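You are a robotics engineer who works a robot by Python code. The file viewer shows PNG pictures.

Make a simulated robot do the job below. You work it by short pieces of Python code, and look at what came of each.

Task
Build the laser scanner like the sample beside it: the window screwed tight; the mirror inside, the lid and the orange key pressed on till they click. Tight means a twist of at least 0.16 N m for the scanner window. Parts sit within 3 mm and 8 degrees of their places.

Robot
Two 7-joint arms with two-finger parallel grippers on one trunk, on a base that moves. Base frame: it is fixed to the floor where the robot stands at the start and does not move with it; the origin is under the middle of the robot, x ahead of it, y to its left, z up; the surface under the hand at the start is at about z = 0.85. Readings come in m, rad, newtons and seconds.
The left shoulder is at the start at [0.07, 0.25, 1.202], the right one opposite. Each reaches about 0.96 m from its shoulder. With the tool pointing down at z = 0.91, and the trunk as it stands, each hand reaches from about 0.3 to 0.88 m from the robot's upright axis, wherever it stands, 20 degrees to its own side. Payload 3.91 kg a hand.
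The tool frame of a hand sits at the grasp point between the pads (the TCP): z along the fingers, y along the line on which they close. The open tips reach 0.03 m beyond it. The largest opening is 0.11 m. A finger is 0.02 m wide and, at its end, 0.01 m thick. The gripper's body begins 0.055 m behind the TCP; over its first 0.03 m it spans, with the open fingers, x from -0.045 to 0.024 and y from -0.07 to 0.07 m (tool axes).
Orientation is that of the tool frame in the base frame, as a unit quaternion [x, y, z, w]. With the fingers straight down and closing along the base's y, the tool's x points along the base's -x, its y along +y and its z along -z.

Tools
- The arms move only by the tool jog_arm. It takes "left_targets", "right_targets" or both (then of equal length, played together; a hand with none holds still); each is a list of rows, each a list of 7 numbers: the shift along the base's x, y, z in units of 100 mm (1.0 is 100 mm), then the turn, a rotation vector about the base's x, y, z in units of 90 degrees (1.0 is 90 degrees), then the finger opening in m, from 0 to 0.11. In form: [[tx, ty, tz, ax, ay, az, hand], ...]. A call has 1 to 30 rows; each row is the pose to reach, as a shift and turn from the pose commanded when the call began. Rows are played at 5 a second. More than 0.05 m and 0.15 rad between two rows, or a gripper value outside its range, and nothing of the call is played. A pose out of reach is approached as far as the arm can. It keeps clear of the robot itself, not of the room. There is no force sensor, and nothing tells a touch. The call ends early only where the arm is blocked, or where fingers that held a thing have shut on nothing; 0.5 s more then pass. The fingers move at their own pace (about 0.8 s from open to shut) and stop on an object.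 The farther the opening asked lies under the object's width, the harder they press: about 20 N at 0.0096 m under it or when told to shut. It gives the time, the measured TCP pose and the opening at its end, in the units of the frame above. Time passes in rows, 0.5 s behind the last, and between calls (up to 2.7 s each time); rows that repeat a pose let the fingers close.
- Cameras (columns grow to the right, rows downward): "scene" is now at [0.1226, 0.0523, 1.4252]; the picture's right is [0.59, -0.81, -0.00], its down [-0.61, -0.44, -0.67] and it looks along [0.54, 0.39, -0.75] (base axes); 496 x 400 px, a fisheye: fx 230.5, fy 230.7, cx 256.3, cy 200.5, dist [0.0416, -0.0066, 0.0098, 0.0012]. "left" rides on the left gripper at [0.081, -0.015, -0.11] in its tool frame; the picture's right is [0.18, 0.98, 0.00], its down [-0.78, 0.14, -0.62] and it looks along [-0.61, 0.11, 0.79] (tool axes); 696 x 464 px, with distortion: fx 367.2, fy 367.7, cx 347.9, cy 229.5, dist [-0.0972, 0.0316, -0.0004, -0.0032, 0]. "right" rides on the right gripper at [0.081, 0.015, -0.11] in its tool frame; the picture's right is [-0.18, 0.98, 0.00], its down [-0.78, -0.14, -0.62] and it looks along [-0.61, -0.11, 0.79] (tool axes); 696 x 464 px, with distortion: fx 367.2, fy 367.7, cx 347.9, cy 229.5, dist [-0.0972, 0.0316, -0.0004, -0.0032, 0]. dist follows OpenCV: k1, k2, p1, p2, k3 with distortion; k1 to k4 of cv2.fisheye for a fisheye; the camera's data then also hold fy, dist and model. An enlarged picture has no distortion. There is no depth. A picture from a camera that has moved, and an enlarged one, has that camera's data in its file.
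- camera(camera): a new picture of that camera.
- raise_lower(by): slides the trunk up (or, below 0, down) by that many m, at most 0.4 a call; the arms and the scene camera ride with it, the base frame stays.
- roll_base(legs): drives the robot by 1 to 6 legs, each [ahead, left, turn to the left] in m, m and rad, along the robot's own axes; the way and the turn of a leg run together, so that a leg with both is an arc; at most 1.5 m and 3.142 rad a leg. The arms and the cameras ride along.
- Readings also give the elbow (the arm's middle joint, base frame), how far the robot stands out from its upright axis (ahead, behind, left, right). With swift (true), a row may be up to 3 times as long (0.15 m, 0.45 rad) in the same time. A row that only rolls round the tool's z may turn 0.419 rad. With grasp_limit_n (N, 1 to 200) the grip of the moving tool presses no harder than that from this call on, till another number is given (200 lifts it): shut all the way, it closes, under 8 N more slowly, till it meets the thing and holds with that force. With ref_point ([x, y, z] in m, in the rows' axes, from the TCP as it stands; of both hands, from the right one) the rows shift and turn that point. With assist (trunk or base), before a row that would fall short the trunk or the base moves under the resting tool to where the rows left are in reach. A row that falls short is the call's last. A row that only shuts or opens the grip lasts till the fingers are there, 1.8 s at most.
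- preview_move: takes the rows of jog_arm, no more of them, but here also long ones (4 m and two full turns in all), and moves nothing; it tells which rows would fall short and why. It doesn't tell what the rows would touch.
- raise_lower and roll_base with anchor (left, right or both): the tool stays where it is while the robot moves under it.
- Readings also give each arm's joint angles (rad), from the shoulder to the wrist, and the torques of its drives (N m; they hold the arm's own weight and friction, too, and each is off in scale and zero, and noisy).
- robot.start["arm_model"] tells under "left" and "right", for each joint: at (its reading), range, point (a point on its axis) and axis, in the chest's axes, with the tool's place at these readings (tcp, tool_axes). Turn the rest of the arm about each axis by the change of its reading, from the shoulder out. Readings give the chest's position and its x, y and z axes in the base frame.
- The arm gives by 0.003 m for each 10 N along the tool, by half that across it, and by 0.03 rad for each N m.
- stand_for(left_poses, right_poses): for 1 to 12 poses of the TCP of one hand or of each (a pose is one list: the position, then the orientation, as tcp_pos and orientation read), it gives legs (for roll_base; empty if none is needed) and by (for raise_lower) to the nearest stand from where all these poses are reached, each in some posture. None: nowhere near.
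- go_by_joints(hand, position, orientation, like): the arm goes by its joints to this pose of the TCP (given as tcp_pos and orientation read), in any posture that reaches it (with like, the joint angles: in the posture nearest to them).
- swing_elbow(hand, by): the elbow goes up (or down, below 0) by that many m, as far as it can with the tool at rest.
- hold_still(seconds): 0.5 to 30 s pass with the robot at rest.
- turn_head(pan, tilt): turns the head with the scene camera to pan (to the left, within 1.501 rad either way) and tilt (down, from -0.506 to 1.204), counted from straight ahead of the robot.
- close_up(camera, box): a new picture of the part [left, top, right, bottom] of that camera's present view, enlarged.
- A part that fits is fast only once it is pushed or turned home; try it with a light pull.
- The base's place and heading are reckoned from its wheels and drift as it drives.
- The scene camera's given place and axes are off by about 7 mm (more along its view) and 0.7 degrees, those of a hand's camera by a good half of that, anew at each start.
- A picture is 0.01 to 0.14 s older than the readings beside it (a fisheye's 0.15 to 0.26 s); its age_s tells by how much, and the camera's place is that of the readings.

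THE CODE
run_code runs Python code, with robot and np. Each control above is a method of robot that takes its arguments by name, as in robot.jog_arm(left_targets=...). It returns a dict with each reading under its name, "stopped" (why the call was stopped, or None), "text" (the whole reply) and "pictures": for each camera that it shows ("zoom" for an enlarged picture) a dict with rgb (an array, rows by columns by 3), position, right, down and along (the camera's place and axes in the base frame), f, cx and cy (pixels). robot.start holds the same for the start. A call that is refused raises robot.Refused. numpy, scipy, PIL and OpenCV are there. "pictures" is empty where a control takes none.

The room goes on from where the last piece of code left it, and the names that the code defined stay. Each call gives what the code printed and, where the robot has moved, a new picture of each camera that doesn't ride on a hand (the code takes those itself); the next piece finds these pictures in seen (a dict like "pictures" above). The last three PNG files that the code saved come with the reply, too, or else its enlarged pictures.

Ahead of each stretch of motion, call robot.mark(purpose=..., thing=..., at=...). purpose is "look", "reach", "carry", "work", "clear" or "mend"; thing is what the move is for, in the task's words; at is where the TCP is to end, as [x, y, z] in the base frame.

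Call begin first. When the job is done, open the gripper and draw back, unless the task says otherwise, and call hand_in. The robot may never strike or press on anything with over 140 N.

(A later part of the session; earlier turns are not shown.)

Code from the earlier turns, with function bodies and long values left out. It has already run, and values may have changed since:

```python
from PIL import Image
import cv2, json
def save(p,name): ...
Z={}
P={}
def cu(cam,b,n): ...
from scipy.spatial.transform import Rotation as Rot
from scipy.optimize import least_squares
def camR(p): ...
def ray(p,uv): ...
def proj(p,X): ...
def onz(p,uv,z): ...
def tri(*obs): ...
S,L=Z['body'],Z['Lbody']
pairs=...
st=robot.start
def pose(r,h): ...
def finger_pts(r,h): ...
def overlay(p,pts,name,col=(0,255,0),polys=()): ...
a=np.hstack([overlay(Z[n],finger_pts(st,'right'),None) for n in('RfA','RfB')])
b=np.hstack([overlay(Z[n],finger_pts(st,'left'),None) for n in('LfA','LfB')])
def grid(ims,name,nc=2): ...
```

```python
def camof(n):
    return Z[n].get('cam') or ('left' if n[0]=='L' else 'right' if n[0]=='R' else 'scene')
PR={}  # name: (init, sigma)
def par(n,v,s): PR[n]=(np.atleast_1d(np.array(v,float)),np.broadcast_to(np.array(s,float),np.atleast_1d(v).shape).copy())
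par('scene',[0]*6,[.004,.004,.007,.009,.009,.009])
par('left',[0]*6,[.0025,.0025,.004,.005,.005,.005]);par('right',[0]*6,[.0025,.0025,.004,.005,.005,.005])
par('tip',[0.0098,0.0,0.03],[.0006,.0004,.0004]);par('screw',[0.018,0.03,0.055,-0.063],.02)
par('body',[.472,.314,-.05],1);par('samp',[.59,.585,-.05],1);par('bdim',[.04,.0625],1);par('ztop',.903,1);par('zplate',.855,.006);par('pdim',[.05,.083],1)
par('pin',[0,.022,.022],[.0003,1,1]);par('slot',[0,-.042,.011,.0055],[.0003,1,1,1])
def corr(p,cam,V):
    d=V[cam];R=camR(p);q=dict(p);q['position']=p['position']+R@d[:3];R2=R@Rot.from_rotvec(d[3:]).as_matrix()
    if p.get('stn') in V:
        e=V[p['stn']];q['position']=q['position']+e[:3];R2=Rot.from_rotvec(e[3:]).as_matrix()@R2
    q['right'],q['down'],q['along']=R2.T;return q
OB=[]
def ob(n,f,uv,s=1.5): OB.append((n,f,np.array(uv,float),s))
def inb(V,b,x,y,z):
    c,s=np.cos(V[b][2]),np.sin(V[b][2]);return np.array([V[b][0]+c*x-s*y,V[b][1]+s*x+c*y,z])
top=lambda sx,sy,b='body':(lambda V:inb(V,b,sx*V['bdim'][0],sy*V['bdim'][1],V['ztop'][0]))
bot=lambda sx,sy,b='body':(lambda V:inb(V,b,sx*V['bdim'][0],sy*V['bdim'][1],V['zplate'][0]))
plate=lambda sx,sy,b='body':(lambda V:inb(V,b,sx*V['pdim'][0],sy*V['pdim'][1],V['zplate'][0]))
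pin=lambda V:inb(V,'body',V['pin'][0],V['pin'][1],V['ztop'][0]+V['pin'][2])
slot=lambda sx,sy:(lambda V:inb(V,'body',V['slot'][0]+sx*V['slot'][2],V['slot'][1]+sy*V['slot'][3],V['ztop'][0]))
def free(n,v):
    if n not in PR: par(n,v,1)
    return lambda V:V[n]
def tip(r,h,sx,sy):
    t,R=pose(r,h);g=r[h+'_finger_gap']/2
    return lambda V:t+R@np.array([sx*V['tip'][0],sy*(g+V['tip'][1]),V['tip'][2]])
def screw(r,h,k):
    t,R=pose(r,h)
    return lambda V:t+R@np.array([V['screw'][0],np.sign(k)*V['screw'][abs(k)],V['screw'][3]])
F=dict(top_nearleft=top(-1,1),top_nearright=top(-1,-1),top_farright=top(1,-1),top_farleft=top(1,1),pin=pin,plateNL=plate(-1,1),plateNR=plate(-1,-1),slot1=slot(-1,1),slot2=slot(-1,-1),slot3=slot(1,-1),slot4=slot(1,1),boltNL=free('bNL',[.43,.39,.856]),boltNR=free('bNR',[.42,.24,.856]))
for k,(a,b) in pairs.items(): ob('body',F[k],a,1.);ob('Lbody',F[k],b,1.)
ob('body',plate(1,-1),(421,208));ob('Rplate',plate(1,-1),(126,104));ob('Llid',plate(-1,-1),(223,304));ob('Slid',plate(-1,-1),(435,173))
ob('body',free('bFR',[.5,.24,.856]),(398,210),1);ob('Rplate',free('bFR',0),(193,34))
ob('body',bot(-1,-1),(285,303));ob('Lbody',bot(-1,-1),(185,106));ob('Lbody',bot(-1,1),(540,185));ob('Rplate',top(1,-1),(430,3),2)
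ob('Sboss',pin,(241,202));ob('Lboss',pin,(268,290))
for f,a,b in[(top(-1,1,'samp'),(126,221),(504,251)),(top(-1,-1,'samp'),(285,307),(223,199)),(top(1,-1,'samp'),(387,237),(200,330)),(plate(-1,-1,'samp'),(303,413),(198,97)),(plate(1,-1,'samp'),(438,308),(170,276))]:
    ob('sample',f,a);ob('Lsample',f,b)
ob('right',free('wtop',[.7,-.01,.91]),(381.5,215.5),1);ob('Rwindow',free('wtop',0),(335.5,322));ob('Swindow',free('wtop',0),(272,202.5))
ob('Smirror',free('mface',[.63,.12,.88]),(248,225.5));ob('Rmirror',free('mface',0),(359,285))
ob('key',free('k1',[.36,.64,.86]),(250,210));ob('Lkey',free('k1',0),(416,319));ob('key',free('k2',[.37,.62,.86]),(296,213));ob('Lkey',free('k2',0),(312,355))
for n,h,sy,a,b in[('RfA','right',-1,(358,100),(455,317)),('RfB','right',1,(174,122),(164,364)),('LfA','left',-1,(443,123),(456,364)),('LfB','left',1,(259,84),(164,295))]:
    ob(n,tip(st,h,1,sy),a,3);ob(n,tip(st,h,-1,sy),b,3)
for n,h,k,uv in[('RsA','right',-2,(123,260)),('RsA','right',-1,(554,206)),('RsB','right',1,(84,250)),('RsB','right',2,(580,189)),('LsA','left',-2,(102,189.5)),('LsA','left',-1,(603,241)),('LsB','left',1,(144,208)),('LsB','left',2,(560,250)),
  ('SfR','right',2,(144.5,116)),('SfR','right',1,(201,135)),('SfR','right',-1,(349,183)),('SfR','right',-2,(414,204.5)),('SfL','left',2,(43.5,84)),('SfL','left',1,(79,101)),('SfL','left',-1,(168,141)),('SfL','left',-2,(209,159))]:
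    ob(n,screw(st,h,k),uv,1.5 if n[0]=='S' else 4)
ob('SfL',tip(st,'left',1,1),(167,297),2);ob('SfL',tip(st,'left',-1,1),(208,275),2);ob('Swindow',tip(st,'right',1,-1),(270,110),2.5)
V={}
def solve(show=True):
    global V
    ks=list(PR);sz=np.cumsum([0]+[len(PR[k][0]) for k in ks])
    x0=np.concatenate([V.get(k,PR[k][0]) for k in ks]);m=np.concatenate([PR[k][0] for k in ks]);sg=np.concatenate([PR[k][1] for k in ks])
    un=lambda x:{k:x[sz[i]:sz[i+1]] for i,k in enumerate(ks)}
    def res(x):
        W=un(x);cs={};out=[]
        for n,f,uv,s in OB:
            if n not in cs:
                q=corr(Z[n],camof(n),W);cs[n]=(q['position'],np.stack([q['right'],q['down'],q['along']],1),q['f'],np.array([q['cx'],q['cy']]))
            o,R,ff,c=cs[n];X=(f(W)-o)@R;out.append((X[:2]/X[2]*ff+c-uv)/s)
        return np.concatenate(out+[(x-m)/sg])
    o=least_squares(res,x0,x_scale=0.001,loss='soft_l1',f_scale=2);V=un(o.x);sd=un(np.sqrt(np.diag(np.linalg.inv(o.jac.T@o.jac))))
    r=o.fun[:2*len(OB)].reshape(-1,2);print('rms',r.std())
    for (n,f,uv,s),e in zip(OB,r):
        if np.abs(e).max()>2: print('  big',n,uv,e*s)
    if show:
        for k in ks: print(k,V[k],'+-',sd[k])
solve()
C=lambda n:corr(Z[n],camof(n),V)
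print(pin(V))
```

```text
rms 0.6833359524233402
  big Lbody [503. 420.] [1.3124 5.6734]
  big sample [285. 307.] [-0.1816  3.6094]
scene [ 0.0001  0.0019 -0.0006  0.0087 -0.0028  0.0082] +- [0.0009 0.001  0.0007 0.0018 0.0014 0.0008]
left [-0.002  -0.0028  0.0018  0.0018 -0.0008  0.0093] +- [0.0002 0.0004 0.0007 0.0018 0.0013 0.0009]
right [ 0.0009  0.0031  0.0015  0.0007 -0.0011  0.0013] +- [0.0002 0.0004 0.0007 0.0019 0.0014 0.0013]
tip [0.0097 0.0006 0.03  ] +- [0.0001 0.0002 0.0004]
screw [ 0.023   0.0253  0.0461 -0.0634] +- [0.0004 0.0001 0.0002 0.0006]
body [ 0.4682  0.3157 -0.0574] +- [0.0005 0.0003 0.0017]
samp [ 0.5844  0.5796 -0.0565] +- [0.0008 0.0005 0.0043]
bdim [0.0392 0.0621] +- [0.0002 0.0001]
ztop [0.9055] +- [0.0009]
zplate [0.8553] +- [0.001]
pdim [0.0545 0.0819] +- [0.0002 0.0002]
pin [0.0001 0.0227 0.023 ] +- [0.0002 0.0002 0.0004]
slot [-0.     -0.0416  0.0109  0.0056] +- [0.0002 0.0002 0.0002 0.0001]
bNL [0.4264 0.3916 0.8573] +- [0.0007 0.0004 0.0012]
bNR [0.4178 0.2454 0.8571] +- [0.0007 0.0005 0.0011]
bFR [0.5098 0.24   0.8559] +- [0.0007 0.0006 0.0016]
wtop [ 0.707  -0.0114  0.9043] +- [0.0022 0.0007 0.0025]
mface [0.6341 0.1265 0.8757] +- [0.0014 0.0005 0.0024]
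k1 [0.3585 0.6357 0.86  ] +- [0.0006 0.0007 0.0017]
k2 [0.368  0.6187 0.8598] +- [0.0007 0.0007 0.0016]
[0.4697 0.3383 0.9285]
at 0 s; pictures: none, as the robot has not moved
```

```python
def circ(c,r,n=72,R=np.eye(3)):
    a=np.linspace(0,2*np.pi,n,endpoint=False);return np.array(c)+r*np.stack([np.cos(a),np.sin(a),0*a],1)@R.T
def fitc(x0,items):
    # items: (picture, pts, func(x)->(cx,cy,z,r))
    def res(x):
        o=[]
        for p,pts,f in items:
            cx,cy,z,r=f(x)
            for uv in pts:
                X=onz(p,uv,z);o.append((np.hypot(X[0]-cx,X[1]-cy)-r)*1000)
        return np.array(o)
    s=least_squares(res,x0,x_scale=.001);return s.x,s.fun.std()
zt=.850
# mirror: x,y,r,hub h
m,e=fitc([.634,.126,.013,.015],[(C('Rmirror'),[(248,212),(255,180),(280,146),(310,131),(342,127),(380,135),(408,160)],lambda x:(x[0],x[1],zt,x[2])),
 (C('Rmirror'),[(259,260),(270,218),(300,186),(330,173),(360,170),(400,183),(425,208),(436,245),(270,300),(295,323),(320,331)],lambda x:(x[0],x[1],zt+x[3],x[2])),
 (C('Smirror'),[(196,268),(205,289),(222,298),(240,300),(258,293),(269,280)],lambda x:(x[0],x[1],zt,x[2])),
 (C('Lmirror'),[(20,160),(55,154),(100,165),(140,190),(168,222),(177,248)],lambda x:(x[0],x[1],zt,x[2])),
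 (C('Lmirror'),[(3,212),(50,229),(90,262),(108,300),(95,326),(65,330)],lambda x:(x[0],x[1],zt+x[3],x[2]))])
print('mirror',m,e)
# face ellipse
fp={'Rmirror':[(282,265),(295,235),(330,223),(375,232),(415,262),(437,305),(420,338),(380,348),(330,334),(295,302)],'Smirror':[(237,192),(227,202),(231,227),(243,248),(259,259),(269,249),(265,223),(252,201)]}
def face(x,n=200):
    a=np.linspace(0,2*np.pi,n,endpoint=False);r,zc,yaw,sl=x
    return np.stack([m[0]+r*np.cos(a),m[1]+r*np.sin(a),zc-sl*r*np.cos(a-yaw)],1)
def res(x):
    return np.concatenate([[cv2.pointPolygonTest(proj(C(n),face(x)).astype(np.float32),(float(u),float(v)),True) for u,v in pts] for n,pts in fp.items()])
s=least_squares(res,[.01,.878,-2,1],diff_step=1e-3,x_scale=[.001,.001,.1,.1]);mf=s.x;print('face',mf,np.degrees(mf[2]),s.fun.std())
w,e=fitc([.707,-.011,.027,.055,.023,.03,.01],[(C('Rwindow'),[(208,320),(225,270),(270,235),(330,224),(400,242),(445,280),(464,330),(445,382),(400,412),(345,422),(280,408),(230,370)],lambda x:(x[0],x[1],zt+x[3],x[2])),
 (C('Rwindow'),[(227,320),(330,240),(443,330),(345,408)],lambda x:(x[0],x[1],zt+x[3],x[4])),
 (C('Swindow'),[(196,180),(210,156),(245,149),(290,159),(330,187),(348,222),(335,248),(300,256),(255,246),(215,217)],lambda x:(x[0],x[1],zt+x[3],x[2])),
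 (C('Rwindow'),[(352,60),(321,62),(292,70),(382,63),(412,71),(437,84),(266,84),(247,102)],lambda x:(x[0],x[1],zt,x[5])),
 (C('Rwindow'),[(345,96),(290,107),(410,107),(250,135),(450,137)],lambda x:(x[0],x[1],zt+x[6],x[2]))])
print('window',w,e)
pc=pin(V)
b,e=fitc([.022,.01,.024],[(C('Lboss'),[(128,175),(150,108),(200,72),(260,62),(340,77),(420,125),(480,190),(515,280),(500,350),(460,390),(395,401),(300,382),(220,333),(155,255)],lambda x:(pc[0],pc[1],V['ztop'][0]+x[1],x[0])),
  (C('Lboss'),[(300,29),(380,50),(460,104),(520,175),(550,240)],lambda x:(pc[0],pc[1],V['ztop'][0],x[2]))])
print('boss',b,e)
l,e=fitc([.36,.27,.029,.015],[(C('Slid'),[(172,232),(185,193),(215,169),(255,160),(295,170),(322,196),(331,228)],lambda x:(x[0],x[1],zt+x[3],x[2])),
 (C('Slid'),[(185,285),(215,311),(250,319),(290,310),(317,286)],lambda x:(x[0],x[1],zt,x[2])),
 (C('Llid'),[(140,2),(200,64),(280,117),(365,140)],lambda x:(x[0],x[1],zt+x[3],x[2])),
 (C('Llid'),[(518,10),(516,55),(500,95),(478,115)],lambda x:(x[0],x[1],zt,x[2]))])
print('lid',l,e)
sc=inb(V,'samp',0,V['pin'][1],0)
sl,e=fitc([.96,.029,.95],[(C('Ssamplehead'),[(181,183),(195,158),(220,146),(250,142),(280,148),(303,168)],lambda x:(sc[0],sc[1],x[0],x[1])),
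 (C('Ssamplehead'),[(190,216),(215,233),(245,236),(280,228),(303,210)],lambda x:(sc[0],sc[1],x[2],x[1])),
 (C('Lsamplehead'),[(203,340),(240,300),(290,277),(345,270),(400,277),(450,302),(485,340)],lambda x:(sc[0],sc[1],x[2],x[1]))])
print('sample lid',sl,e)
for uv in[(405,117),(251,175),(281,311),(431,257)]: print('keytop',onz(C('Lkey'),uv,.8635))
for uv in[(407,268),(416,319),(312,355),(300,306)]: print('plug',onz(C('Lkey'),uv,.8615))
for uv in[(388,104),(241,160)]: print('keybot',onz(C('Lkey'),uv,.85))
print('sample key',tri((C('Ssamplehead'),(326,322)),(C('Lsample'),(277,291))),tri((C('Ssamplehead'),(351,339)),(C('Lsample'),(238,287))),tri((C('Ssamplehead'),(395,310)),(C('Lsample'),(230,333))),tri((C('Ssamplehead'),(371,295)),(C('Lsample'),(266,338))))
ims=[overlay(C('Rmirror'),None,None,polys=[circ([m[0],m[1],zt],m[2]),circ([m[0],m[1],zt+m[3]],m[2]),face(mf)]),
 overlay(C('Lboss'),None,None,polys=[circ([pc[0],pc[1],V['ztop'][0]+b[1]],b[0]),circ([pc[0],pc[1],V['ztop'][0]+b[1]],.003),circ(pc,.0018),circ([pc[0],pc[1],V['ztop'][0]],b[2])])]
zb=V['ztop'][0]+b[1]
for n in('Lsamplehead','Ssamplehead'):
    ims.append(overlay(C(n),None,None,polys=[circ([sc[0],sc[1],zb],m[2]),circ([sc[0],sc[1],zb+m[3]],m[2]),face([mf[0],mf[1],np.pi-.057,mf[3]])+[sc[0]-m[0],sc[1]-m[1],zb-zt]]))
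grid(ims,'a.png')
```

```text
mirror [0.6328 0.1266 0.0146 0.0158] 0.9193863432234186
face [ 0.0106  0.8783 -1.5085  0.9515] -86.43327061461859 2.912550311651968
window [ 0.7083 -0.0115  0.0259  0.054   0.0221  0.0306  0.0064] 0.41783292490672574
boss [0.0236 0.0085 0.0244] 0.2805893885685706
lid [0.3503 0.272  0.0259 0.0167] 0.54941811668498
sample lid [0.9742 0.026  0.9609] 0.6058317267906292
keytop [0.3272 0.6223 0.8635]
keytop [0.3403 0.5987 0.8635]
keytop [0.3608 0.6101 0.8635]
keytop [0.3476 0.634  0.8635]
plug [0.3504 0.6309 0.8615]
plug [0.3583 0.6353 0.8615]
plug [0.3676 0.6183 0.8615]
plug [0.3598 0.6137 0.8615]
keybot [0.3272 0.622  0.85  ]
keybot [0.3402 0.5987 0.85  ]
sample key (array([0.5694, 0.5469, 0.9287]), [0.0008, 0.0008]) (array([0.5679, 0.5304, 0.929 ]), [0.0004, 0.0004]) (array([0.596 , 0.5296, 0.9279]), [0.0007, 0.0007]) (array([0.5978, 0.5455, 0.9274]), [0.0001, 0.0001])
at 0 s; pictures: a.png
```

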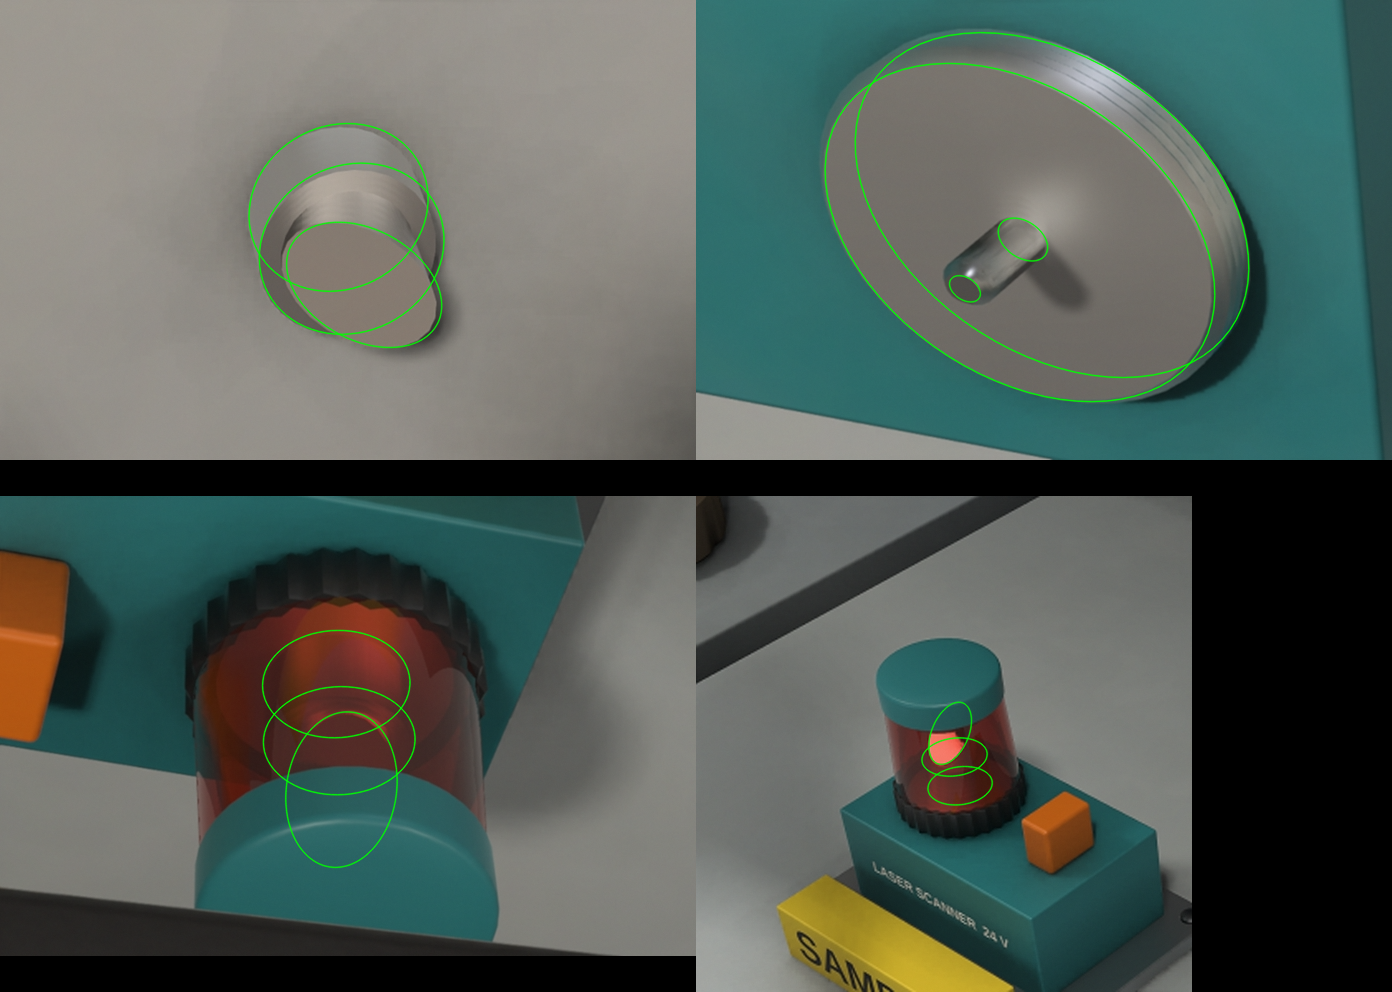

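```python
AM=st['arm_model']
def fk(h,q,r=st):
    a=AM[h];R=np.eye(3);t=np.zeros(3);pts=[]
    for i in range(7):
        p=np.array(a['point'][i]);ax=np.array(a['axis'][i]);ax/=np.linalg.norm(ax)
        pts.append(R@p+t);Ri=Rot.from_rotvec(ax*(q[i]-a['at'][i])).as_matrix()
        t=t+R@(p-Ri@p);R=R@Ri
    Cc=np.array(r['chest axes']).T;c=np.array(r['chest position'])
    return Cc@(R@np.array(a['tcp'])+t)+c,Cc@R@np.array(a['tool_axes']).T,np.array(pts)@Cc.T+c
def ik(h,p,R,q0,r=st,w=.01):
    rg=np.array(AM[h]['range']);q0=np.clip(q0,rg[:,0]+1e-3,rg[:,1]-1e-3)
    def f(q):
        a,b,_=fk(h,q,r);return np.r_[(a-p)*5,Rot.from_matrix(b@R.T).as_rotvec(),w*(q-q0)]
    s=least_squares(f,q0,bounds=(rg[:,0],rg[:,1]));return s.x,np.linalg.norm(s.fun[:6])
R0=np.diag([-1.,1,-1]);Rz=lambda d:Rot.from_euler('z',d,degrees=True).as_matrix()
dn=lambda d:Rz(d)@R0
for h in('left','right'): print(fk(h,st[h+'_joint angles'])[0],st[h+'_tcp_pos'])
q=np.array(st['right_joint angles'])
for n,p,y in[('mirror',[.633,.127,.882],0),('boss',[.47,.338,1.0],-97),('boss',[.47,.338,.945],-97),('win',[.708,-.011,.9],0),('boss',[.47,.338,1.03],50),('lid',[.35,.272,.885],0)]:
    q,e=ik('right',np.array(p),dn(y),q);print(n,q,round(e,4),fk('right',q)[2][3])
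kyaw=np.radians(29.3);pk=np.array([np.cos(kyaw),np.sin(kyaw),0]);nk=np.array([0,0,-1.])
def keytool(p,n,a,s):
    z=p*np.sin(np.radians(a))+n*np.cos(np.radians(a));y=s*np.cross(p,n);return np.stack([np.cross(y,z),y,z],1)
by=Rz(np.degrees(V['body'][2]))[:,1]
kc=np.array([.344,.616,.857]);kp=inb(V,'body',0,V['slot'][1],.917)
from scipy.spatial.transform import Slerp
def follow(h,q,poses,n=12):
    worst=0
    for p,R in poses:
        a,b,_=fk(h,q);sl_=Slerp([0,1],Rot.from_matrix([b,R]))
        for u in np.linspace(0,1,n+1)[1:]:
            q,e=ik(h,a+(p-a)*u,sl_(u).as_matrix(),q);worst=max(worst,e)
    return q,round(worst,3),round(e,3)
for s in(1,-1):
  for a in(30,45,60):
    Ra=keytool(pk,nk,a,s);pa=kc-Ra[:,2]*.025
    for via in([None] if s==1 else[100,-80]):
        ps=([] if via is None else[(np.array([.33,.58,1.02]),dn(via))])+[(pa,Ra)]
        q,wv,e=follow('left',np.array(st['left_joint angles']),ps,6);print('s',s,'a',a,via,'pick',q.round(2),wv,e,fk('left',q)[2][3].round(2))
        for sg in(1,-1):
            Rb=keytool(nk,sg*by,a,s);q2,wv,e=follow('left',q,[(kp-Rb[:,2]*.025,Rb)],8);print('      place',sg,q2.round(2),wv,e,fk('left',q2)[2][3].round(2))
```

```text
[0.3654 0.5435 1.1329] [0.3693, 0.5462, 1.1293]
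[0.5246 0.0733 1.1306] [0.5288, 0.0756, 1.1277]
mirror [ 1.3109 -0.0868 -1.5167  1.0261 -1.8321  1.5017 -2.0267] 0.0001 [ 0.4533 -0.1956  1.1027]
boss [ 1.5333 -0.4014 -1.5703  1.126  -1.6146  1.4579  0.0789] 0.1629 [ 0.4297 -0.0755  1.1901]
boss [ 1.3973 -0.4014 -1.5709  1.1121 -1.7502  1.4478  0.0661] 0.1651 [ 0.4246 -0.0755  1.1414]
win [ 1.4168  0.1366 -1.6148  1.0235 -1.6684  1.4362 -2.2445] 0.0003 [ 0.4637 -0.2849  1.1416]
boss [ 1.6088 -0.4014 -1.5706  1.1262 -1.5392  1.4609 -2.4863] 0.1629 [ 0.4297 -0.0755  1.2173]
lid [ 1.4033 -0.3777 -1.7807  1.4358 -1.7071  1.4052 -1.3005] 0.0002 [ 0.4284 -0.0845  1.1387]
s 1 a 30 None pick [-0.77  0.76  0.77  2.17  0.77 -1.28  0.49] 0.0 0.0 [-0.12  0.53  0.99]
      place 1 [ 1.7   0.4  -2.24  1.99  1.39 -2.01 -0.03] 0.001 0.0 [0.44 0.39 1.24]
      place -1 [ 0.14  0.65  0.07  1.86  1.76 -1.71  1.96] 0.0 0.0 [0.13 0.49 0.89]
s 1 a 45 None pick [-0.73  0.53  0.77  2.22  0.58 -1.05  0.38] 0.0 0.0 [-0.14  0.46  0.94]
      place 1 [ 1.57  0.62 -1.96  2.07  1.26 -2.01 -0.15] 0.0 0.0 [0.41 0.47 1.2 ]
      place -1 [ 0.22  0.49  0.14  1.96  1.43 -1.99  2.06] 0.0 0.0 [0.17 0.44 0.86]
s 1 a 60 None pick [-0.68  0.31  0.76  2.21  0.48 -0.75  0.22] 0.0 0.0 [-0.16  0.38  0.9 ]
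      place 1 [ 1.32  0.79 -1.58  2.12  1.17 -2.01 -0.32] 0.0 0.0 [0.36 0.52 1.13]
      place -1 [ 0.29  0.58 -0.01  2.05  1.29 -2.01  2.15] 0.0 0.0 [0.18 0.47 0.89]
s -1 a 30 100 pick [-0.15  0.26  0.93  2.17  0.45 -1.74  3.  ] 0.0 0.0 [0.02 0.37 0.82]
      place 1 [ 1.69  0.43 -2.21  1.97  1.36 -2.01  3.  ] 0.301 0.089 [0.44 0.4  1.24]
      place -1 [ 1.69 -0.26  2.21  1.88 -1.57 -2.01  3.  ] 0.22 0.071 [0.46 0.16 1.24]
s -1 a 30 -80 pick [-1.08  0.95  0.83  2.17  0.82 -1.06 -2.42] 0.0 0.0 [-0.12  0.58  1.09]
      place 1 [-1.15  2.57  0.74  2.25  1.34 -1.67 -3.  ] 0.479 0.479 [0.39 0.46 1.33]
      place -1 [-1.15  1.94  0.57  1.89  2.86 -0.81 -1.93] 0.05 0.05 [0.22 0.62 1.25]
s -1 a 45 100 pick [-0.3   0.17  0.94  2.22  0.53 -1.36  3.  ] 0.0 0.0 [-0.04  0.33  0.83]
      place 1 [ 1.57  0.62 -1.96  2.07  1.26 -2.01  2.99] 0.124 0.0 [0.41 0.47 1.2 ]
      place -1 [ 1.81 -0.34  2.24  2.   -1.57 -1.74  3.  ] 0.104 0.104 [0.44 0.13 1.28]
s -1 a 45 -80 pick [-1.13  0.86  0.76  2.22  0.46 -0.81 -2.24] 0.0 0.0 [-0.15  0.56  1.08]
      place 1 [-1.15  2.57  0.75  2.25  1.34 -1.55 -3.  ] 0.323 0.323 [0.39 0.46 1.33]
      place -1 [-1.15  1.93  0.68  1.96  2.46 -0.77 -1.54] 0.0 0.0 [0.22 0.62 1.25]
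s -1 a 60 100 pick [-0.32  0.01  0.99  2.21  0.62 -1.02  2.81] 0.0 0.0 [-0.05  0.27  0.82]
      place 1 [ 1.32  0.79 -1.58  2.12  1.17 -2.01  2.82] 0.001 0.0 [0.36 0.52 1.13]
      place -1 [ 1.99 -0.37  2.38  2.11 -1.57 -1.37  3.  ] 0.298 0.142 [0.42 0.12 1.35]
s -1 a 60 -80 pick [-1.07  0.72  0.64  2.21 -0.   -0.61 -2.02] 0.0 0.0 [-0.18  0.52  1.05]
      place 1 [-1.15  2.57  0.74  2.24  1.33 -1.42 -3.  ] 0.246 0.246 [0.39 0.46 1.33]
      place -1 [ 0.32  0.81 -0.19  2.05  1.44 -1.76 -0.94] 0.0 0.0 [0.18 0.54 0.94]
at 0 s; pictures: none, as the robot has not moved
```

```python
sc0=corr(st['pictures']['scene'],'scene',V)
for uv in[(228,116),(320,152),(437,203),(425,280),(390,375),(250,300),(122,183),(150,222)]: print(uv,onz(sc0,uv,.85))
print('floor px',proj(sc0,[[.4,-.5,0],[.4,-.6,0],[.3,-.55,0]]))
def path(p0,Ra,way,g0,g1,step=.035,ang=.125,n=None,round_=0.,gspan=(0,.8),nmin=2):
    """smooth rows through waypoints [(p,R)]; returns list of (p,R,g)"""
    Ps=[np.array(p0,float)]+[np.array(w_[0],float) for w_ in way];Rs=[Ra]+[w_[1] for w_ in way]
    d=[max(np.linalg.norm(Ps[i+1]-Ps[i])/step,Rot.from_matrix(Rs[i+1]@Rs[i].T).magnitude()/ang,1e-3) for i in range(len(way))]
    T=np.r_[0,np.cumsum(d)];n=n or max(nmin,int(np.ceil(T[-1]+1.6)))
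    v=np.array([min(1,(i+1)/2.2,(n-i)/2.8) for i in range(n)]);u=np.cumsum(v)/v.sum()*T[-1]
    sl_=Slerp(T,Rot.from_matrix(Rs));Ps=np.array(Ps);out=[]
    for i,x in enumerate(u):
        x=min(x,T[-1]);hw=min(round_,x,T[-1]-x);xs=np.linspace(x-hw,x+hw,9)
        p=np.array([np.interp(xs,T,Ps[:,k]).mean() for k in range(3)])
        out.append((p,sl_(x).as_matrix(),float(np.interp((i+1)/n,gspan,[g0,g1]))))
    return out
def rows(p0,Ra,seq): return [[*map(float,(p-p0)*10),*map(float,Rot.from_matrix(R@Ra.T).as_rotvec()/(np.pi/2)),float(g)] for p,R,g in seq]
cmd=dict(p=np.array(st['left_tcp_pos']),R=dn(0),g=.11)
seqL=path(cmd['p'],cmd['R'],[([.60,.18,1.02],dn(42)),([.633,.1266,.945],dn(50))],.11,.06,round_=1.5,gspan=(.3,.9))
pr=np.array(st['right_tcp_pos']);seqR=path(pr,dn(0),[([.44,-.12,1.128],dn(0))],.11,.11);seqR+=[seqR[-1]]*(len(seqL)-len(seqR))
rl,rr=rows(cmd['p'],cmd['R'],seqL),rows(pr,dn(0),seqR)
print(len(rl));print(robot.preview_move(left_targets=rl,right_targets=rr)['text'])
q=np.array(st['left_joint angles'])
for n,p,y in[('mirror',[.633,.127,.882],50),('boss',[.47,.338,1.0],-47),('boss',[.47,.338,.945],-47),('win',[.708,-.011,.9],40),('boss',[.47,.338,1.03],110),('lid',[.35,.272,.885],0)]:
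    q,_,e=follow('left',q,[(np.array(p),dn(y))],6);print(n,q,e,fk('left',q)[2][3])
q,_,e=follow('right',np.array(st['right_joint angles']),[(np.array([.44,-.12,1.128]),dn(0))],6);print(fk('right',q)[2][3])
```

```text
(228, 116) [0.9543 0.8415 0.85  ]
(320, 152) [0.9314 0.2977 0.85  ]
(437, 203) [ 0.9515 -0.2455  0.85  ]
(425, 280) [ 0.5724 -0.2414  0.85  ]
(390, 375) [ 0.2712 -0.2259  0.85  ]
(250, 300) [0.2581 0.1742 0.85  ]
(122, 183) [0.3037 0.8629 0.85  ]
(150, 222) [0.2605 0.5901 0.85  ]
floor px [[365.1464 379.9702]
 [378.9903 386.8582]
 [364.5761 398.9309]]
18
left hand would fall short: row 15, 16, 17, 18 (row 15: joint 1, 2 at its end (1 is at the shoulder); short by 0.021 m and 0.035 rad; another posture of the arm reaches the last pose; with assist the robot looks for a place from which the rows are in reach)
mirror [-1.1519  2.5656  0.7321  1.8103  1.8054 -0.689   1.8869] 0.463 [0.3888 0.4565 1.3294]
boss [-0.8735  2.0782  0.6831  2.126   1.7204 -1.1931  0.0682] 0.0 [0.237  0.5933 1.3237]
boss [-0.9894  2.1069  0.6487  2.1092  1.6226 -1.0807  0.1069] 0.0 [0.2578 0.5875 1.3082]
win [-1.1519  2.5656  0.8621  1.8041  1.7937 -0.5858  1.7621] 0.994 [0.3889 0.4549 1.3315]
boss [-0.6123  2.2535  0.3966  2.1257  1.9141 -1.0307  2.721 ] 0.0 [0.2332 0.5553 1.4045]
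lid [-0.9972  2.3726  0.3645  2.4237  1.2272 -0.7648  1.5481] 0.0 [0.3254 0.5228 1.3466]
[ 0.4074 -0.4646  1.1857]
at 0 s; pictures: scene
```

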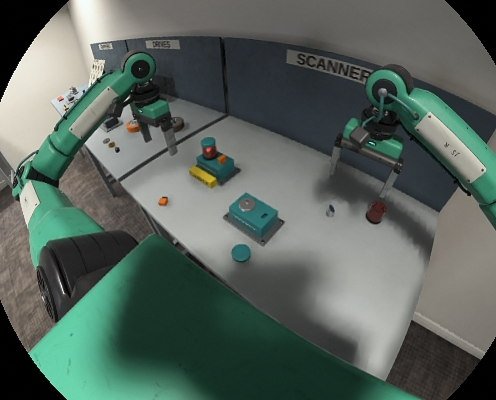

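```python
def prev(way,extra=()):
    s=path(cmd['p'],cmd['R'],way,.11,.06,round_=1.5,gspan=(.3,.9))+[(np.array(p),R,.06) for p,R in extra]
    sR=path(pr,dn(0),[([.44,-.12,1.128],dn(0))],.11,.11);sR+=[sR[-1]]*(len(s)-len(sR))
    return len(s),robot.preview_move(left_targets=rows(cmd['p'],cmd['R'],s),right_targets=rows(pr,dn(0),sR))['text']
ex=[([.633,.1266,.882],dn(50)),([.47,.338,1.0],dn(-47)),([.708,-.011,.98],dn(50)),([.708,-.011,.9],dn(50))]
for via in([.42,.47,1.02],[.39,.51,1.02],[.38,.53,1.0],[.45,.50,1.03]):
    print(via,prev([(via,dn(10)),([.58,.21,1.0],dn(42)),([.633,.1266,.945],dn(50))],ex))
for q0 in([1.4,.4,-1.5,1.5,1.6,-1.6,1.5],[1.4,.4,-1.5,1.5,-1.6,1.6,-1.5]):
    q,e=ik('left',np.array([.633,.1266,1.03]),dn(50),np.array(q0));print(q,e)
    qa=np.array(st['left_joint angles'])
    print(np.array([fk('left',qa+(q-qa)*u)[0] for u in np.linspace(0,1,7)]))
    for n,p,y in[('mirror',[.633,.127,.882],50),('boss',[.47,.338,1.0],-47),('win',[.708,-.011,.9],40),('boss',[.47,.338,1.03],110),('lid',[.35,.272,.885],0)]:
        q,_,e=follow('left',q,[(np.array(p),dn(y))],6);print(n,q,e,fk('left',q)[2][3])
```

```text
[0.42, 0.47, 1.02] (22, 'left hand would fall short: row 15, 16, 17, 18, 19, 20, 21, 22 (row 15: joint 1, 2 at its end (1 is at the shoulder); short by 0.011 m and 0.017 rad; another posture of the arm reaches the last pose; with assist the robot looks for a place from which the rows are in reach)')
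[0.39, 0.51, 1.02] (23, 'left hand would fall short: row 16, 17, 18, 19, 20, 21, 22, 23 (row 16: joint 1, 2 at its end (1 is at the shoulder); short by 0.012 m and 0.017 rad; another posture of the arm reaches the last pose; with assist the robot looks for a place from which the rows are in reach)')
[0.38, 0.53, 1.0] (24, 'left hand would fall short: row 17, 18, 19, 20, 21, 22, 23, 24 (row 17: joint 1, 2 at its end (1 is at the shoulder); short by 0.012 m and 0.017 rad; another posture of the arm reaches the last pose; with assist the robot looks for a place from which the rows are in reach)')
[0.45, 0.5, 1.03] (22, 'left hand would fall short: row 15, 16, 17, 18, 19, 20, 21, 22 (row 15: joint 1, 2 at its end (1 is at the shoulder); short by 0.01 m and 0.017 rad; another posture of the arm reaches the last pose; with assist the robot looks for a place from which the rows are in reach)')
[ 1.5289  0.5232 -1.4681  1.5561  1.5332 -1.6519  1.9021] 5.58788347467619e-05
[[0.3654 0.5435 1.1329]
 [0.3853 0.5417 1.0647]
 [0.4364 0.4891 1.0034]
 [0.5035 0.3929 0.9733]
 [0.5614 0.2776 0.9775]
 [0.5994 0.1779 0.9997]
 [0.633  0.1266 1.03  ]]
mirror [ 1.3391  0.5055 -1.5677  1.4984  1.3756 -1.448   1.8773] 0.0 [0.4197 0.426  1.1212]
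boss [ 1.5073  1.2156 -1.5367  2.1261  1.5387 -1.5608  0.09  ] 0.0 [0.2272 0.6179 1.1943]
win [ 1.384   0.0857 -1.5491  0.9769  1.413  -1.4715  1.595 ] 0.0 [0.4629 0.2641 1.1298]
boss [ 1.4655  1.2112 -1.4009  2.1258  1.5769 -1.6508  2.8315] 0.0 [0.2283 0.6173 1.1903]
lid [ 1.2311  1.191  -1.6711  2.4238  1.1701 -1.3983  1.2742] 0.0 [0.2262 0.6139 1.1462]
[ 1.5181  0.522  -1.4528  1.5561 -1.6178  1.6616 -1.2398] 3.7016480430701663e-05
[[0.3654 0.5435 1.1329]
 [0.4993 0.6137 1.1031]
 [0.6167 0.6103 1.1343]
 [0.6944 0.4585 1.1971]
 [0.681  0.212  1.2045]
 [0.6176 0.0618 1.0981]
 [0.633  0.1266 1.03  ]]
mirror [ 1.3287  0.5052 -1.5524  1.4983 -1.7754  1.4573 -1.2662] 0.0 [0.4189 0.4259 1.1178]
boss [ 1.7464  1.1989 -1.8161  2.1387 -1.5769  1.4753 -3.002 ] 0.036 [0.2314 0.6154 1.2274]
win [ 1.4865  0.0769 -1.7612  0.9766 -1.5301  1.3607 -1.5401] 0.0 [0.4682 0.2609 1.1662]
boss [ 1.7806  1.2095 -1.7678  2.1258 -1.5082  1.5316 -0.314 ] 0.0 [0.2267 0.617  1.2331]
lid [ 1.5412  1.1569 -2.0179  2.4237 -1.9472  1.275  -1.8154] 0.0 [0.2467 0.6087 1.1898]
at 0 s; pictures: scene
```

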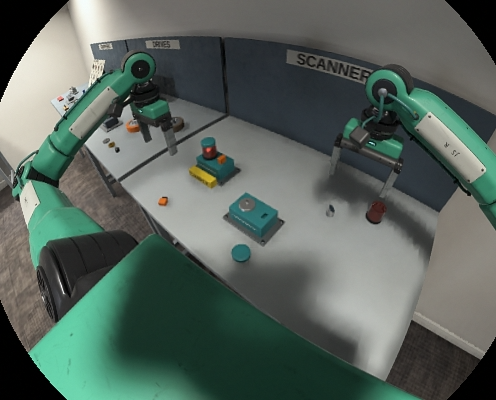

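```python
pe=np.array([.61,.165,1.09]);qe,e=ik('left',pe,dn(50),np.array([1.6,.55,-1.47,1.56,1.53,-1.7,1.9]))
qa=np.array(st['left_joint angles']);print(qe,e,min(fk('left',qa+(qe-qa)*u)[0][2] for u in np.linspace(0,1,21)))
def show(r):
    print('t',r['t'],'stopped',r['stopped'],'| p',r['left_tcp_pos'],'q',r['left_orientation'],'gap',r['left_finger_gap']);print('  joints',r['left_joint angles'],'tau',r['left_joint torques'],'chest',r['chest position'])
robot.mark(purpose='clear',thing='the way to the mirror and the window',at=[.44,-.12,1.128])
r=robot.jog_arm(right_targets=rows(pr,dn(0),path(pr,dn(0),[([.44,-.12,1.128],dn(0))],.11,.11)));print(r['text'])
robot.mark(purpose='reach',thing='mirror',at=pe.tolist())
try:
    r=robot.go_by_joints(hand='left',position=pe.tolist(),orientation=Rot.from_matrix(dn(50)).as_quat().tolist(),like=qe.tolist());show(r);cmd.update(p=pe,R=dn(50))
    P['l1']=robot.camera(camera='left')['pictures']['left'];save(P['l1'],'a.png');print({k:v for k,v in P['l1'].items() if k!='rgb'})
except robot.Refused as e: print('refused',e)
```

```text
[ 1.6107  0.6252 -1.4302  1.6501  1.6166 -1.7315  1.9034] 1.242995708248391e-05 1.0119005360034639
t: 2.1
left_tcp_pos: [0.3696, 0.5465, 1.1292]
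left_orientation: [0.0, 1.0, -0.002, -0.001]
left_finger_gap: 0.1097
left_joint angles: [-0.656, 1.41, 1.1, 2.049, 1.662, -2.016, 0.372]
left_joint torques: [5.48, 17.83, 9.03, -0.35, 0.2, -0.1, -0.05]
left_elbow: [0.0491, 0.6478, 1.1619]
right_tcp_pos: [0.4386, -0.121, 1.1293]
right_orientation: [-0.001, 1.0, -0.001, -0.001]
right_finger_gap: 0.1099
right_joint angles: [1.682, 0.668, -1.346, 2.143, -1.335, 1.768, -1.634]
right_joint torques: [19.77, 0.75, 7.81, -2.61, -0.02, -0.04, 0.01]
right_elbow: [0.3928, -0.4823, 1.2428]
right joints allow a turn about the tool's z of: [4.712, -1.396]
trunk travel left (down, up): [-0.637, 0.303]
robot x, y, heading: [0.0022, 0.0002, -0.004]
stands out: [0.485, 0.29, 0.719, 0.556]
chest position: [0.0029, 0.0011, 1.2012]
chest axes: [[1.0, 0.0, -0.0027], [0.0, 1.0, -0.0013], [0.0027, 0.0013, 1.0]]
head pan, tilt: [0.627, 0.84]
t 8.5 stopped None | p [0.6096, 0.1647, 1.0893] q [-0.421, 0.907, 0.001, 0.0] gap 0.1097
  joints [1.59, 0.627, -1.393, 1.669, 1.602, -1.759, 1.915] tau [22.38, -0.13, 10.62, 0.16, 0.23, -0.07, -0.06] chest [0.0055, -0.0001, 1.2033]
{'position': array([0.5692, 0.0947, 1.1988]), 'right': array([-0.8674,  0.4977,  0.0047]), 'down': array([0.3944, 0.6816, 0.6162]), 'along': array([ 0.3036,  0.5364, -0.7875]), 'f': 367.2, 'cx': 347.9, 'cy': 229.5, 'fy': 367.7, 'dist': array([-0.0972,  0.0316, -0.0004, -0.0032,  0.    ]), 'model': 'radial', 'age_s': 0.11}
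at 8 s; pictures: scene, a.png
```

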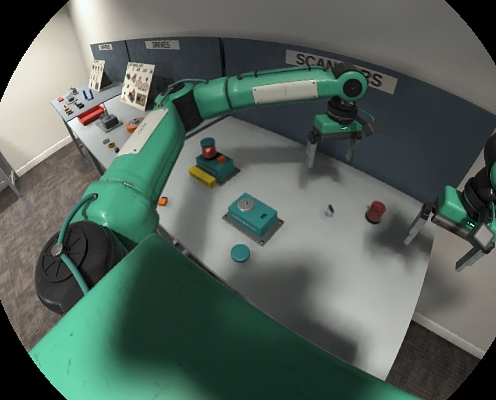

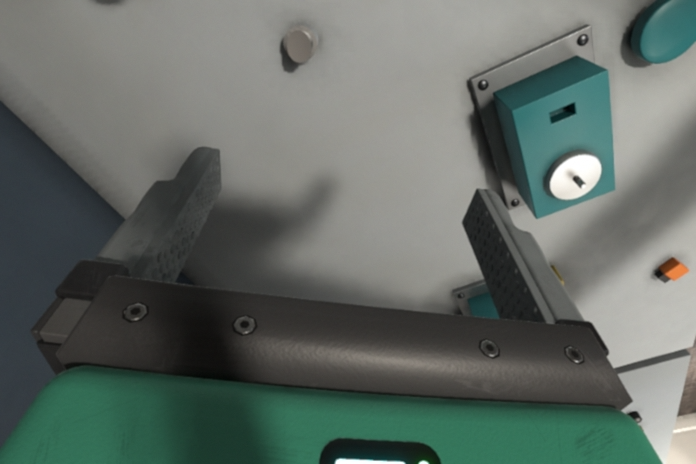

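```python
ST={'s1':r}
def cu(cam,b,n,stn=None):
    rr_=robot.close_up(camera=cam,box=[int(round(x)) for x in b]);Z[n]=rr_['pictures']['zoom'];Z[n]['cam']=cam;Z[n]['stn']=stn
    if stn and stn not in PR: par(stn,[0]*6,[.0004]*3+[.0012]*3)
    return Z[n]['rgb']
grid([cu('left',[460,20,630,135],'L1a','s1'),cu('left',[495,110,645,225],'L1b','s1'),cu('left',[255,15,345,75],'L1m','s1'),cu('left',[590,0,696,72],'L1l','s1')],'a.png')
t,R=pose(r,'left');print(R.T@(P['l1']['position']-t),R.T@camR(P['l1']))
t,R=pose(st,'left');print(R.T@(P['left0']['position']-t),R.T@camR(P['left0']))
print(seen['scene']['position'],seen['scene']['along'])
for n in('L1a','L1b'):
    for k,f in list(F.items())+[('plateFR',plate(1,-1)),('bFR',free('bFR',0))]: print(n,k,proj(C(n),f(V))[0].round(1))
```

```text
[ 0.0794 -0.0141 -0.1096] [[ 0.1797 -0.7757 -0.6049]
 [ 0.9837  0.1398  0.113 ]
 [-0.003  -0.6154  0.7882]]
[ 0.0821 -0.0135 -0.1103] [[ 0.1778 -0.7744 -0.6072]
 [ 0.9841  0.1401  0.1096]
 [ 0.0002 -0.617   0.787 ]]
[0.124  0.0494 1.4258] [ 0.5384  0.3913 -0.7463]
L1a top_nearleft [601.7 650. ]
L1a top_nearright [583.  195.9]
L1a top_farright [201.  366.6]
L1a top_farleft [290.9 761.6]
L1a pin [474.4 639.5]
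L1a plateNL [556.3 592.1]
L1a plateNR [519.8  24.9]
L1a slot1 [450.1 367.6]
L1a slot2 [445.3 323.1]
L1a slot3 [342.  367.9]
L1a slot4 [348.9 410.6]
L1a boltNL [527.7 584.2]
L1a boltNR [488.8  83.7]
L1a plateFR [ 48.7 253.5]
L1a bFR [ 92.3 270. ]
L1b top_nearleft [522.6 318.4]
L1b top_nearright [ 502.8 -159.3]
L1b top_farright [101.   20.3]
L1b top_farleft [195.5 435.8]
L1b pin [388.6 307.4]
L1b plateNL [474.7 257.5]
L1b plateNR [ 436.3 -339.3]
L1b slot1 [363.   21.3]
L1b slot2 [358.  -25.5]
L1b slot3 [249.3  21.7]
L1b slot4 [256.5  66.6]
L1b boltNL [444.7 249.2]
L1b boltNR [ 403.7 -277.4]
L1b plateFR [-59.3 -98.7]
L1b bFR [-13.4 -81.3]
at 8 s; pictures: a.png
```

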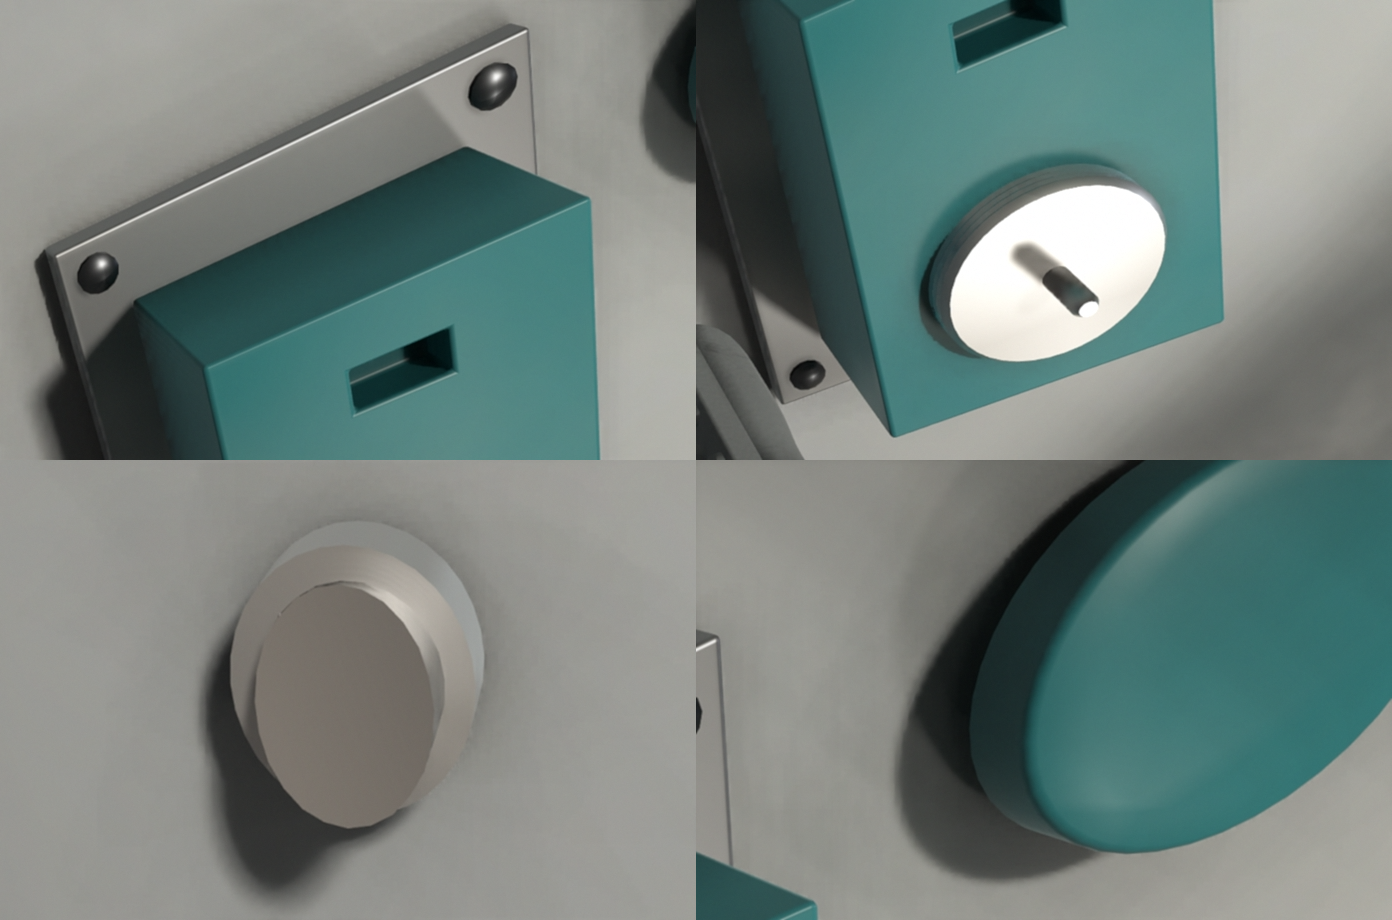

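```python
Mt=np.array([.081,-.0146,-.11]);a_=np.radians(10.25);b_=np.radians(38.0)
MR=np.stack([[np.sin(a_),np.cos(a_),0],[-np.cos(b_)*np.cos(a_),np.cos(b_)*np.sin(a_),-np.sin(b_)],[-np.sin(b_)*np.cos(a_),np.sin(b_)*np.sin(a_),np.cos(b_)]],1)
def tie(p,r):
    t,R=pose(r,'left')
    if 'given' not in p: p['given']=(p['position'].copy(),camR(p))
    p['position']=t+R@Mt;p['right'],p['down'],p['along']=(R@MR).T
ST['s0']=st
for s_ in('s0','s1'): par(s_,[0]*6,[.0005]*3+[.002]*3)
for n in Z:
    if camof(n)=='left':
        if not Z[n].get('stn'): Z[n]['stn']='s0'
        tie(Z[n],ST[Z[n]['stn']])
for n in('LfA','LfB','LsA','LsB'): Z[n]['stn']=None
par('r0',[0]*6,[.001]*3+[.002]*3)
for n in('Rmirror','Rwindow','Rplate'): Z[n]['stn']='r0'
def cu(cam,b,n,stn=None):
    W,H=(496,400) if cam=='scene' else(696,464)
    b=[int(round(x)) for x in np.clip(b,0,[W,H,W,H])]
    rr_=robot.close_up(camera=cam,box=b);Z[n]=rr_['pictures']['zoom'];Z[n]['cam']=cam;Z[n]['stn']=stn
    if stn and stn not in PR: par(stn,[0]*6,[.0005]*3+[.002]*3 if cam=='left' else[.0015]*3+[.003]*3)
    if cam=='left': tie(Z[n],ST[stn])
    return Z[n]['rgb']
OB[:]=[o for o in OB if not(o[0]=='Lbody' and o[2][0]==503) and not(o[0]=='sample' and o[2][0]==285)]
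for f,uv in[(top(-1,-1),(591,198)),(top(1,-1),(206,368)),(plate(-1,-1),(528,28)),(plate(1,-1),(56,257)),(slot(-1,1),(458,372)),(slot(-1,-1),(453,324)),(slot(1,-1),(348,369)),(slot(1,1),(354,415)),(F['boltNR'],(493,86)),(free('bFR',0),(98,273)),(bot(-1,-1),(467,146)),(bot(1,-1),(134,300))]: ob('L1a',f,uv)
for f,uv in[(top(-1,1),(528,321)),(top(1,1),(197,438)),(pin,(392,309.5)),(top(1,-1),(106,21))]: ob('L1b',f,uv)
solve();pc=pin(V);print(pc)
m,e=fitc([.634,.126,.013,.866,.85],[(C('Rmirror'),[(248,212),(255,180),(280,146),(310,131),(342,127),(380,135),(408,160)],lambda x:(x[0],x[1],x[4],x[2])),
 (C('Rmirror'),[(259,260),(270,218),(300,186),(330,173),(360,170),(400,183),(425,208),(436,245),(270,300),(295,323),(320,331)],lambda x:(x[0],x[1],x[3],x[2])),
 (C('Smirror'),[(196,268),(205,289),(222,298),(240,300),(258,293),(269,280)],lambda x:(x[0],x[1],x[4],x[2])),
 (C('Lmirror'),[(20,160),(55,154),(100,165),(140,190),(168,222),(177,248)],lambda x:(x[0],x[1],x[4],x[2])),
 (C('Lmirror'),[(3,212),(50,229),(90,262),(108,300),(95,326),(65,330)],lambda x:(x[0],x[1],x[3],x[2])),
 (C('L1m'),[(360,60),(420,77),(465,122),(485,190),(305,75)],lambda x:(x[0],x[1],x[4],x[2])),
 (C('L1m'),[(230,205),(245,143),(280,103),(335,85),(400,101),(450,152),(475,230),(450,312),(415,344),(245,275)],lambda x:(x[0],x[1],x[3],x[2]))])
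print('mirror',m,e)
fp['L1m']=[(340,123),(300,134),(268,173),(255,235),(265,298),(300,349),(350,368),(395,351),(425,305),(434,250),(422,190),(390,142)]
def res(x):
    return np.concatenate([[cv2.pointPolygonTest(proj(C(n),face(x[:4])+[x[4]-1,x[5]-1,0]).astype(np.float32),(float(u),float(v)),True) for u,v in pts] for n,pts in fp.items()])
s=least_squares(res,[.01,.878,-1.6,1,1,1],diff_step=1e-4,x_scale=[.001,.001,.1,.1,.001,.001]);mf=s.x[:4];print('face',s.x,np.degrees(mf[2]),s.fun.std())
cu('scene',[230,188,266,224],'Sboss1')
g=lambda n:cv2.cvtColor(Z[n]['rgb'],cv2.COLOR_RGB2GRAY).astype(np.float32)
print('scene shift',cv2.phaseCorrelate(g('Sboss'),g('Sboss1')),proj(Z['Sboss1'],pc)-proj(Z['Sboss'],pc))
grid([overlay(C(n),None,None,polys=[circ([m[0],m[1],m[4]],m[2]),circ([m[0],m[1],m[3]],m[2]),face(mf)]) for n in('L1m','Rmirror','Lmirror','Smirror')],'a.png')
```

```text
rms 0.5066890453500462
  big body [322. 169.] [2.0768 0.2078]
scene [-0.0008  0.0016 -0.0013  0.0079 -0.0018  0.009 ] +- [0.0012 0.001  0.0008 0.002  0.0018 0.0009]
left [-0.0006 -0.0033  0.0007 -0.0003 -0.0021  0.0086] +- [0.0002 0.0004 0.0008 0.002  0.0014 0.0012]
right [ 0.0008  0.0031  0.0012  0.0003 -0.0006  0.0017] +- [0.0002 0.0004 0.0008 0.0023 0.0016 0.0014]
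tip [0.0098 0.0007 0.03  ] +- [0.0001 0.0002 0.0004]
screw [ 0.0233  0.0252  0.046  -0.0637] +- [0.0004 0.0001 0.0002 0.0007]
body [ 0.4675  0.3154 -0.0604] +- [0.0006 0.0004 0.0017]
samp [ 0.5836  0.5788 -0.0588] +- [0.0009 0.0008 0.0045]
bdim [0.0394 0.0621] +- [0.0001 0.0001]
ztop [0.906] +- [0.001]
zplate [0.8561] +- [0.0011]
pdim [0.0545 0.0818] +- [0.0002 0.0002]
pin [0.0001 0.0225 0.0228] +- [0.0002 0.0002 0.0003]
slot [-0.0001 -0.0416  0.011   0.0057] +- [0.0001 0.0002 0.0001 0.0001]
bNL [0.4257 0.3913 0.8579] +- [0.0007 0.0006 0.0013]
bNR [0.4171 0.245  0.8572] +- [0.0007 0.0004 0.0011]
bFR [0.509  0.2398 0.8562] +- [0.0007 0.0005 0.0014]
wtop [ 0.7075 -0.012   0.9033] +- [0.0029 0.0009 0.0029]
mface [0.6338 0.1263 0.8754] +- [0.0016 0.0006 0.0025]
k1 [0.3582 0.6353 0.8606] +- [0.0008 0.0011 0.0017]
k2 [0.3676 0.6183 0.8604] +- [0.0008 0.001  0.0016]
s1 [ 0.0004  0.0001  0.0001  0.0002 -0.0011  0.0004] +- [0.0005 0.0004 0.0005 0.0014 0.0017 0.0015]
s0 [-0.0003 -0.0001 -0.0001  0.0007  0.0005 -0.0014] +- [0.0005 0.0005 0.0004 0.0016 0.0015 0.0015]
r0 [-0.0007 -0.0003  0.0002 -0.0004 -0.0001  0.0006] +- [0.0008 0.0008 0.0007 0.0016 0.0017 0.0019]
[0.469  0.3379 0.9288]
mirror [0.6329 0.1259 0.014  0.865  0.8478] 0.3139927237364227
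face [ 0.0106  0.8773 -1.5361  0.98    1.      1.0001] -88.0133905304053 1.3593716406952012
scene shift ((-5.8968501220433325, 0.22855369577024476), 0.7463663853759765) [[-5.5766  0.8877]]
at 8 s; pictures: a.png
```

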